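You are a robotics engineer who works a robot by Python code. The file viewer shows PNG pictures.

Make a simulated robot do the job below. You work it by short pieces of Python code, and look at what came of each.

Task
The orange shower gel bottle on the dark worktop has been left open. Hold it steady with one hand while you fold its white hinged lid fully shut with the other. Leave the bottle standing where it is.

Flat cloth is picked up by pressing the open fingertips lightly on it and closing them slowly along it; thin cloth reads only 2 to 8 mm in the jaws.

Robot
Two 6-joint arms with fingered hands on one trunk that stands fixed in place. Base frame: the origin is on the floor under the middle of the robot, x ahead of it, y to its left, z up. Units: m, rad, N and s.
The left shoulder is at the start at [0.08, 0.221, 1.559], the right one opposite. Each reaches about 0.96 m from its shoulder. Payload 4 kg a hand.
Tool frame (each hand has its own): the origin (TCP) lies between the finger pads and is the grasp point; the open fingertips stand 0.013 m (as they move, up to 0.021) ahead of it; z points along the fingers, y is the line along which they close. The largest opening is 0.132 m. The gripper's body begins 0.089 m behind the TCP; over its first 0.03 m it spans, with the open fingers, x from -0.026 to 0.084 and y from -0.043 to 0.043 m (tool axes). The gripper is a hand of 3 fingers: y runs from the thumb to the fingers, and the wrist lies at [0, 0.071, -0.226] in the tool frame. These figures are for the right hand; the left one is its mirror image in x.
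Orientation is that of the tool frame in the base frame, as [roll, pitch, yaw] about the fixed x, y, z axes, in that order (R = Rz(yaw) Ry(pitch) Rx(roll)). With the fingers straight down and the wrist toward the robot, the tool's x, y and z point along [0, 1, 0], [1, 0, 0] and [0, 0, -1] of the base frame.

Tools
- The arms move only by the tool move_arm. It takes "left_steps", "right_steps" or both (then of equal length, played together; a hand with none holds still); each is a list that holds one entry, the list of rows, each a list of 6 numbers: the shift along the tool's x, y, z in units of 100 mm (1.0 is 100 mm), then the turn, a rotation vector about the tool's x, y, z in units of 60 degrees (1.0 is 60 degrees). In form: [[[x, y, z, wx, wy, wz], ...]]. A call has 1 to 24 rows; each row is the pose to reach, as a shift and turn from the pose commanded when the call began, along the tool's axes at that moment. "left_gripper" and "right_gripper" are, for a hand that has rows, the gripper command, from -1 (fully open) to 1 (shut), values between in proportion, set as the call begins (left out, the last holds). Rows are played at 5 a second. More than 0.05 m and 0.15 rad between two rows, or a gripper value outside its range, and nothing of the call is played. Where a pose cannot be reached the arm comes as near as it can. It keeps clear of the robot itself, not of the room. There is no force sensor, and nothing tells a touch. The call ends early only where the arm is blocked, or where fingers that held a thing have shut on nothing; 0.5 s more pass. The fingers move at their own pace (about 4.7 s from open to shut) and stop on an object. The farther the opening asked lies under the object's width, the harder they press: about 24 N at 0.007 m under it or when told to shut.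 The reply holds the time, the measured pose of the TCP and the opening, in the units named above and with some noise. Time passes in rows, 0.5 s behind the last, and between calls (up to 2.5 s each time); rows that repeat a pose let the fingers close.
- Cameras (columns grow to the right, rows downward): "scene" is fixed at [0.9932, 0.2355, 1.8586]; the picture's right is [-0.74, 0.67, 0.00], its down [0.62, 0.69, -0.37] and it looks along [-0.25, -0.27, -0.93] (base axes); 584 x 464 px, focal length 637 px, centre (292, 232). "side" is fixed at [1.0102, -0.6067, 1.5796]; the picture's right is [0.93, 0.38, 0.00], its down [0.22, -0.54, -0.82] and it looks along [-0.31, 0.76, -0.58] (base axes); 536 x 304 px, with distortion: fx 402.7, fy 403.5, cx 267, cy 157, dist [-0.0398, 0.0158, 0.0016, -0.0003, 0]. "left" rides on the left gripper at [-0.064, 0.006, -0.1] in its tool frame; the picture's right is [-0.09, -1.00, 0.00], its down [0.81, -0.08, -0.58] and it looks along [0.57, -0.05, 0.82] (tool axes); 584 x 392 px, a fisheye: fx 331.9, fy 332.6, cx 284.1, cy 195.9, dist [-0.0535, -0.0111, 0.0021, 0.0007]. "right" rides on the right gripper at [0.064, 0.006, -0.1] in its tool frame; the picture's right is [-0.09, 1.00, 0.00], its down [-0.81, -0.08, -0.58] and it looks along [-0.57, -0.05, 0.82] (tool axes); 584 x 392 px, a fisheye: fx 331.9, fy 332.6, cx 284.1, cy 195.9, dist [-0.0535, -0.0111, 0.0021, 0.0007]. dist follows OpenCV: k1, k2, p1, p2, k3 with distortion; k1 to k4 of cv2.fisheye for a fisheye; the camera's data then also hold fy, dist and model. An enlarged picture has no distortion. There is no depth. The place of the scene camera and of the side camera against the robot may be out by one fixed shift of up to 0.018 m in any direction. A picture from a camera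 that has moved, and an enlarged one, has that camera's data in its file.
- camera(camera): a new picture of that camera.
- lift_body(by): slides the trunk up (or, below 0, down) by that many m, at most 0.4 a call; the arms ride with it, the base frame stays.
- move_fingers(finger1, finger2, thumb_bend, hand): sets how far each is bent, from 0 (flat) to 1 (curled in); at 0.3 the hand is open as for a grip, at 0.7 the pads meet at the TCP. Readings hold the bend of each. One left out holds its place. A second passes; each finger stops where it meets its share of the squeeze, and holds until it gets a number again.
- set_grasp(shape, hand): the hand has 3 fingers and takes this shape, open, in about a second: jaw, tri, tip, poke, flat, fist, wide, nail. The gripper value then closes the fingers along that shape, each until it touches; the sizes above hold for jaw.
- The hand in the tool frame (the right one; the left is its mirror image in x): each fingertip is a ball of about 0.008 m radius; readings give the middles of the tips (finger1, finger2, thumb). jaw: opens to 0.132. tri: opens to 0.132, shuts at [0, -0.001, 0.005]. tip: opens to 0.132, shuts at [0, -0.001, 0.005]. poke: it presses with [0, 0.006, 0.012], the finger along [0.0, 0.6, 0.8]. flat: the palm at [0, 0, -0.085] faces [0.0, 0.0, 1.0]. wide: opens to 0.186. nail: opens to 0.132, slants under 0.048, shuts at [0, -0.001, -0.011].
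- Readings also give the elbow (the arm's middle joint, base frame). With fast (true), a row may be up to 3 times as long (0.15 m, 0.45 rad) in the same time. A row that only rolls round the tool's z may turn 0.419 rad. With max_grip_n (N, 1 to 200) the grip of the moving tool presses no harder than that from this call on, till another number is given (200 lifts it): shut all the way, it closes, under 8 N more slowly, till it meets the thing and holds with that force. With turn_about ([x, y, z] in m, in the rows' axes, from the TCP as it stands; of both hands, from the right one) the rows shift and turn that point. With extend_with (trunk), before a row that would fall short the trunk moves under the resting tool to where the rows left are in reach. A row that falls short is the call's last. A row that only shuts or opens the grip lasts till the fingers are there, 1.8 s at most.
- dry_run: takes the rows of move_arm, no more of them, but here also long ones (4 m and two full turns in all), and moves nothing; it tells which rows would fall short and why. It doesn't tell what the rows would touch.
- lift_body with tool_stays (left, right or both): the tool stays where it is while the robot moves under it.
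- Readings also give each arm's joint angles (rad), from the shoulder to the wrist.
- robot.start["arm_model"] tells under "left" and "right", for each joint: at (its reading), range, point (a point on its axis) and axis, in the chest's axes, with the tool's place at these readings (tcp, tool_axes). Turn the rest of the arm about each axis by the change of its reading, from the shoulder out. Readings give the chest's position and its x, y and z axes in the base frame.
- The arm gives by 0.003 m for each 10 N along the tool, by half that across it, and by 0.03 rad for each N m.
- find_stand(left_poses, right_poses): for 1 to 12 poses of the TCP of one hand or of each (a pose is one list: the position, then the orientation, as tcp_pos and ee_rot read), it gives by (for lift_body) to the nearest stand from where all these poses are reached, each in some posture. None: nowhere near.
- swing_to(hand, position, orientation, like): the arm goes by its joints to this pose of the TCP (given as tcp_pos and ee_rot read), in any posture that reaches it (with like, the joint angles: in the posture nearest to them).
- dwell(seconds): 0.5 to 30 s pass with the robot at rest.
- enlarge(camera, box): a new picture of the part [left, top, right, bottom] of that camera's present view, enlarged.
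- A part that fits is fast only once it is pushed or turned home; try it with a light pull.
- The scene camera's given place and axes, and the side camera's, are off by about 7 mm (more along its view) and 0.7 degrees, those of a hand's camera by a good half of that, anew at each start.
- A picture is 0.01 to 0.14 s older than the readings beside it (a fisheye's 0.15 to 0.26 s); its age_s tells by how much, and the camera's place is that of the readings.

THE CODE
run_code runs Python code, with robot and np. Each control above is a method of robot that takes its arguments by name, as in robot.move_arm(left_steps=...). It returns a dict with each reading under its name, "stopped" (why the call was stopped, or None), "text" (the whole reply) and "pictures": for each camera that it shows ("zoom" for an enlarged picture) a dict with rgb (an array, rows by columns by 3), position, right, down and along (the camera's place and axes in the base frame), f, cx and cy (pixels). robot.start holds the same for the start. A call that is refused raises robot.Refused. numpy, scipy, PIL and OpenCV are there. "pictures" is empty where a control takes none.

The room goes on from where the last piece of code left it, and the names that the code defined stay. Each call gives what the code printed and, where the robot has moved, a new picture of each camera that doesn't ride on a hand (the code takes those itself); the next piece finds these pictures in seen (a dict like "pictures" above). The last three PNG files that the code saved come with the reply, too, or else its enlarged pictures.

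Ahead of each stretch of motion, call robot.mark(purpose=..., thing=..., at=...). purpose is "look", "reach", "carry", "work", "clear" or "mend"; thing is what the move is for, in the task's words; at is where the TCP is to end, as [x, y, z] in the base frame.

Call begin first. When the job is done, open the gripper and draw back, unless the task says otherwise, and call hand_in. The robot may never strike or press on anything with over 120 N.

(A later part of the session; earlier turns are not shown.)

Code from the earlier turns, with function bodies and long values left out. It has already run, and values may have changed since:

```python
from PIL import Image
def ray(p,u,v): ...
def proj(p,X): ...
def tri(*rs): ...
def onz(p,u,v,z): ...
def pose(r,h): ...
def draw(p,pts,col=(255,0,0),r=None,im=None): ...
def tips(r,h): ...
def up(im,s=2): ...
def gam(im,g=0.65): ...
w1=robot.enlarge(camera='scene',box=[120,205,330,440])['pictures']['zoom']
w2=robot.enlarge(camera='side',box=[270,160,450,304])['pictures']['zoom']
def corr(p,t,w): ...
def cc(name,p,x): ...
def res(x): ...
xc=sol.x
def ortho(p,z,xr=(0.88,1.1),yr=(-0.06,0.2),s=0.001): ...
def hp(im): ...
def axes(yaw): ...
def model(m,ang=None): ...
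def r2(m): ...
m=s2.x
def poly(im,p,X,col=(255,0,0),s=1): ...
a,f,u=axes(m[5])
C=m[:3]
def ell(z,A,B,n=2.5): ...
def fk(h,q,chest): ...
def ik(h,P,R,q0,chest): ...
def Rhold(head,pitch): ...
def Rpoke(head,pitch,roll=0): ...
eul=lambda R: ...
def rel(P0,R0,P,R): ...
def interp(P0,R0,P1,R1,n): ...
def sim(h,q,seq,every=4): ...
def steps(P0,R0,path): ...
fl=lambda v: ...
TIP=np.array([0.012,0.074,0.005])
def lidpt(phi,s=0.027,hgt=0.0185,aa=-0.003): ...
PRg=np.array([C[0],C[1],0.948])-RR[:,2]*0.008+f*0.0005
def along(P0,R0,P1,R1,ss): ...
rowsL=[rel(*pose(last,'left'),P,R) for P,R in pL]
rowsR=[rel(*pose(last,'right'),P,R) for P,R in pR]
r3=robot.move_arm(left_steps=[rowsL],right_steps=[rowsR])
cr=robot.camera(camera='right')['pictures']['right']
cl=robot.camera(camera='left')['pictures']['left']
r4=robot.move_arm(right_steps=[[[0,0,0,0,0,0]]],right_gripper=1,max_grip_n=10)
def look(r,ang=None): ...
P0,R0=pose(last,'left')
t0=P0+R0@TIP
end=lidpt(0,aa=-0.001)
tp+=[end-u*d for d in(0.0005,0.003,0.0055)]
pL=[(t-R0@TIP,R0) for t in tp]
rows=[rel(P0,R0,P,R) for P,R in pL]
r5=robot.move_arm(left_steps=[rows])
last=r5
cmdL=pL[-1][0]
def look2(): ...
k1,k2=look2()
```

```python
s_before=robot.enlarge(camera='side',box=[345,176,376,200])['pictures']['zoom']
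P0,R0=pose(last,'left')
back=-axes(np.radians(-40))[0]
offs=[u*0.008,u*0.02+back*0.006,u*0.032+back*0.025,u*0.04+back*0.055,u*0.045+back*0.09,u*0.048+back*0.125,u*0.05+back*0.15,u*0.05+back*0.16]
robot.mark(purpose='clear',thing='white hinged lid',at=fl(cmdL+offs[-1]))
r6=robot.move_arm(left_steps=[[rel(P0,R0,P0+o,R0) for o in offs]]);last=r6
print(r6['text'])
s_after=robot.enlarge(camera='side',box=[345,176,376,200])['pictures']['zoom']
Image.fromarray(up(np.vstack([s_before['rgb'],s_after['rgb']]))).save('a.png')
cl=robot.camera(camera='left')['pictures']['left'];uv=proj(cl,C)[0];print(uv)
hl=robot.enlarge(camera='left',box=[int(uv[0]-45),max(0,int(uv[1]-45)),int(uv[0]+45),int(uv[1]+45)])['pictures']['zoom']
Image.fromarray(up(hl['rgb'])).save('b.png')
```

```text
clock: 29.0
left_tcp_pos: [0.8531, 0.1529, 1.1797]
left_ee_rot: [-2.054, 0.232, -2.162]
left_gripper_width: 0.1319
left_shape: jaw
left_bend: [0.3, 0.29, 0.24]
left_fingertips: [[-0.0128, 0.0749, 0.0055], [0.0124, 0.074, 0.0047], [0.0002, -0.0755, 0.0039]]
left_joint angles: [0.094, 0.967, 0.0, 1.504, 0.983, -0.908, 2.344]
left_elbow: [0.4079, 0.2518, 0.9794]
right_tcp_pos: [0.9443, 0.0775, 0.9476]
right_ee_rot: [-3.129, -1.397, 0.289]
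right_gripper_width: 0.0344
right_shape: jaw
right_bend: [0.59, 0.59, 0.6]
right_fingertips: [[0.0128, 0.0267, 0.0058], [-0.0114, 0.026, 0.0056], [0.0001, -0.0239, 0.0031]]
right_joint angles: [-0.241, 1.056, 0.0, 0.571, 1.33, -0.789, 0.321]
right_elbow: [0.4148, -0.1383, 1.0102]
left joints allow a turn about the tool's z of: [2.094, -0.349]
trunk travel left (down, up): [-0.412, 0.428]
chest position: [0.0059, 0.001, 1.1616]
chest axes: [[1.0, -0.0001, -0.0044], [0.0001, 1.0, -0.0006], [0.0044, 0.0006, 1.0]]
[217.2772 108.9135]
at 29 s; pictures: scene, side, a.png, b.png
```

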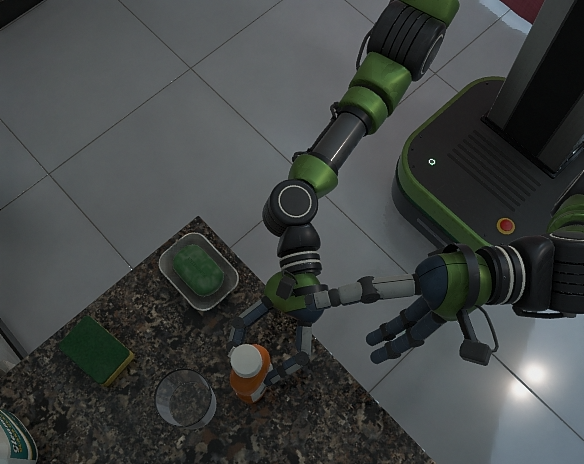

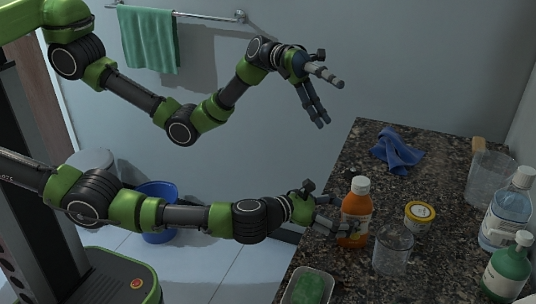

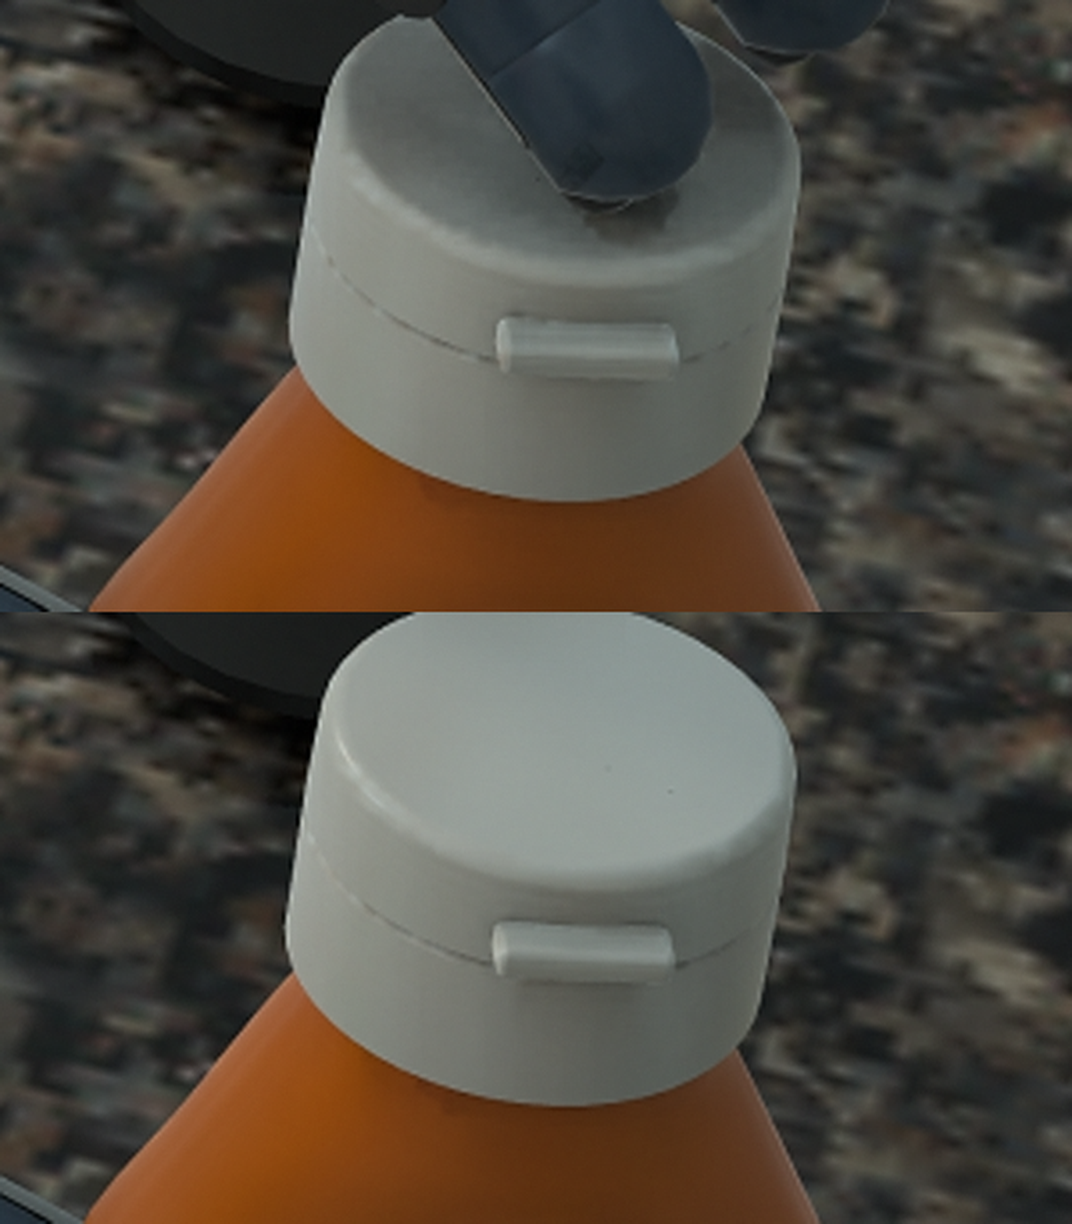

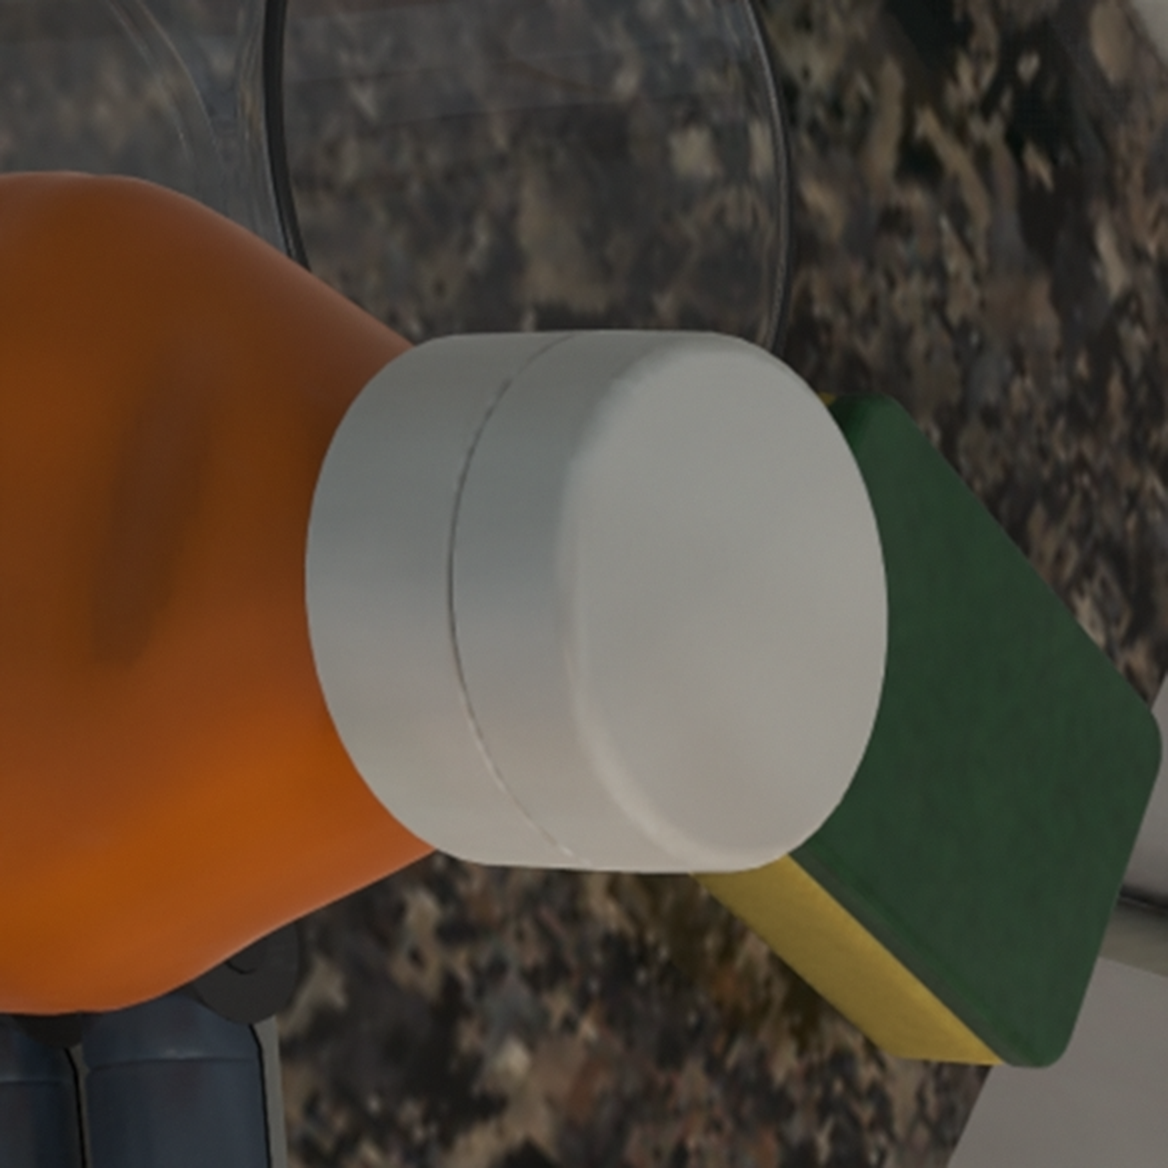

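```python
P0,R0=pose(last,'right')
ds=[0,0.012,0.035,0.065,0.10,0.13,0.15,0.16]
robot.mark(purpose='clear',thing='orange shower gel bottle',at=fl(P0-R0[:,2]*ds[-1]))
r7=robot.move_arm(right_steps=[[[0,0,-d/0.1,0,0,0] for d in ds]],right_gripper=-1);last=r7
print(r7['text'])
k1=robot.enlarge(camera='side',box=[270,160,450,304])['pictures']['zoom']
k2=robot.enlarge(camera='scene',box=[120,205,330,440])['pictures']['zoom']
k3=robot.enlarge(camera='side',box=[342,172,379,202])['pictures']['zoom']
Image.fromarray(gam(np.hstack([w2['rgb'],k1['rgb']]))).save('a.png')
Image.fromarray(gam(np.hstack([w1['rgb'],k2['rgb']]))).save('b.png')
Image.fromarray(up(k3['rgb'])).save('c.png')
```

```text
clock: 33.2
left_tcp_pos: [0.8533, 0.1526, 1.1798]
left_ee_rot: [-2.054, 0.232, -2.162]
left_gripper_width: 0.1319
left_shape: jaw
left_bend: [0.3, 0.29, 0.24]
left_fingertips: [[-0.0128, 0.0749, 0.0055], [0.0124, 0.074, 0.0047], [0.0002, -0.0755, 0.0039]]
left_joint angles: [0.093, 0.969, 0.0, 1.499, 0.984, -0.906, 2.342]
left_elbow: [0.4079, 0.2518, 0.9794]
right_tcp_pos: [0.7943, 0.0299, 0.9768]
right_ee_rot: [-3.129, -1.397, 0.289]
right_gripper_width: 0.1313
right_shape: jaw
right_bend: [0.3, 0.3, 0.31]
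right_fingertips: [[0.0124, 0.074, 0.0048], [-0.0125, 0.0743, 0.0045], [0.0, -0.0753, 0.0035]]
right_joint angles: [-0.222, 0.545, 0.0, 1.613, 0.955, -1.033, 0.927]
right_elbow: [0.3043, -0.1694, 0.8599]
right joints allow a turn about the tool's z of: [1.222, -4.538]
trunk travel left (down, up): [-0.412, 0.428]
chest position: [0.0046, 0.0006, 1.1604]
chest axes: [[1.0, 0.0, -0.0038], [0.0, 1.0, -0.0005], [0.0038, 0.0005, 1.0]]
at 33 s; pictures: scene, side, a.png, b.png, c.png
```

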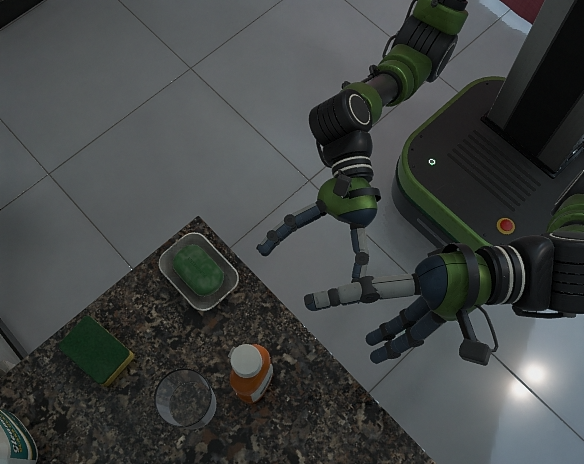

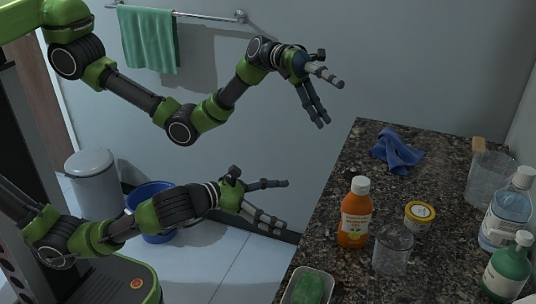

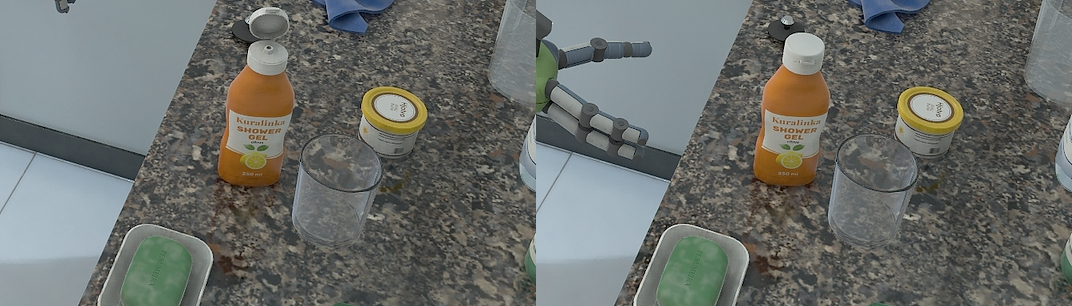

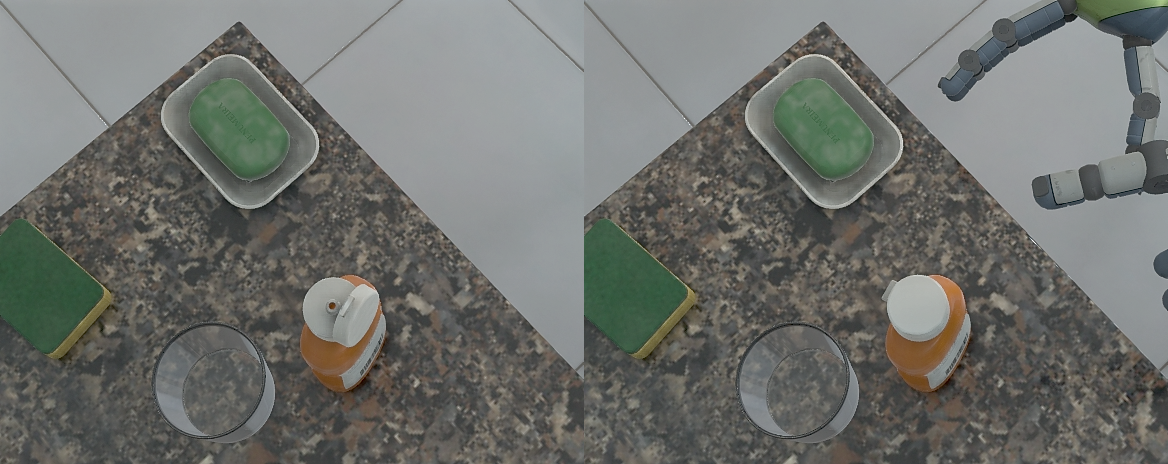

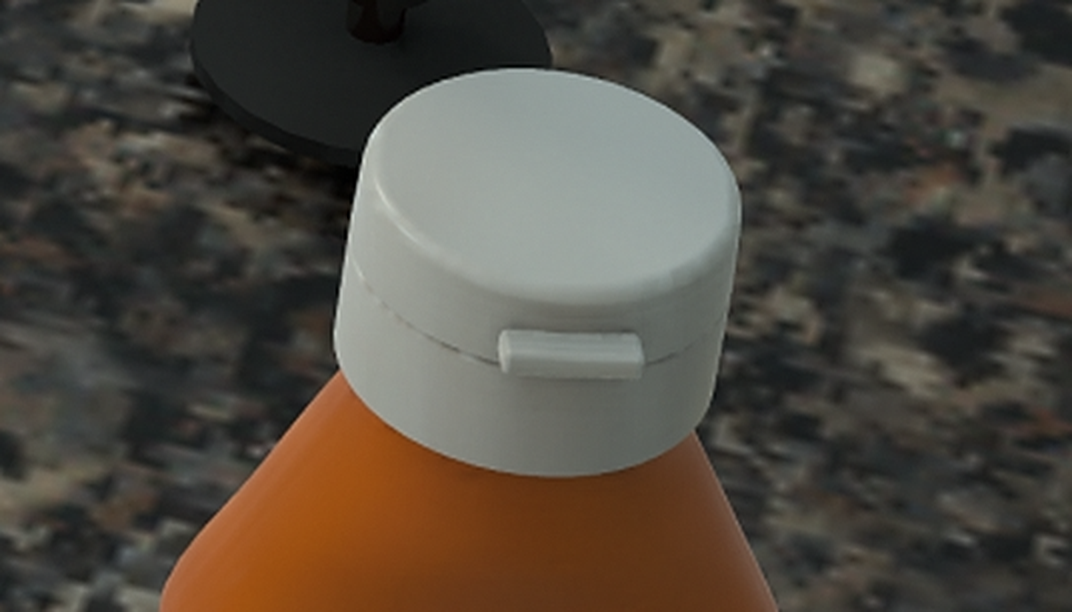

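Request:
hand_in()

```text
Handed in.
```

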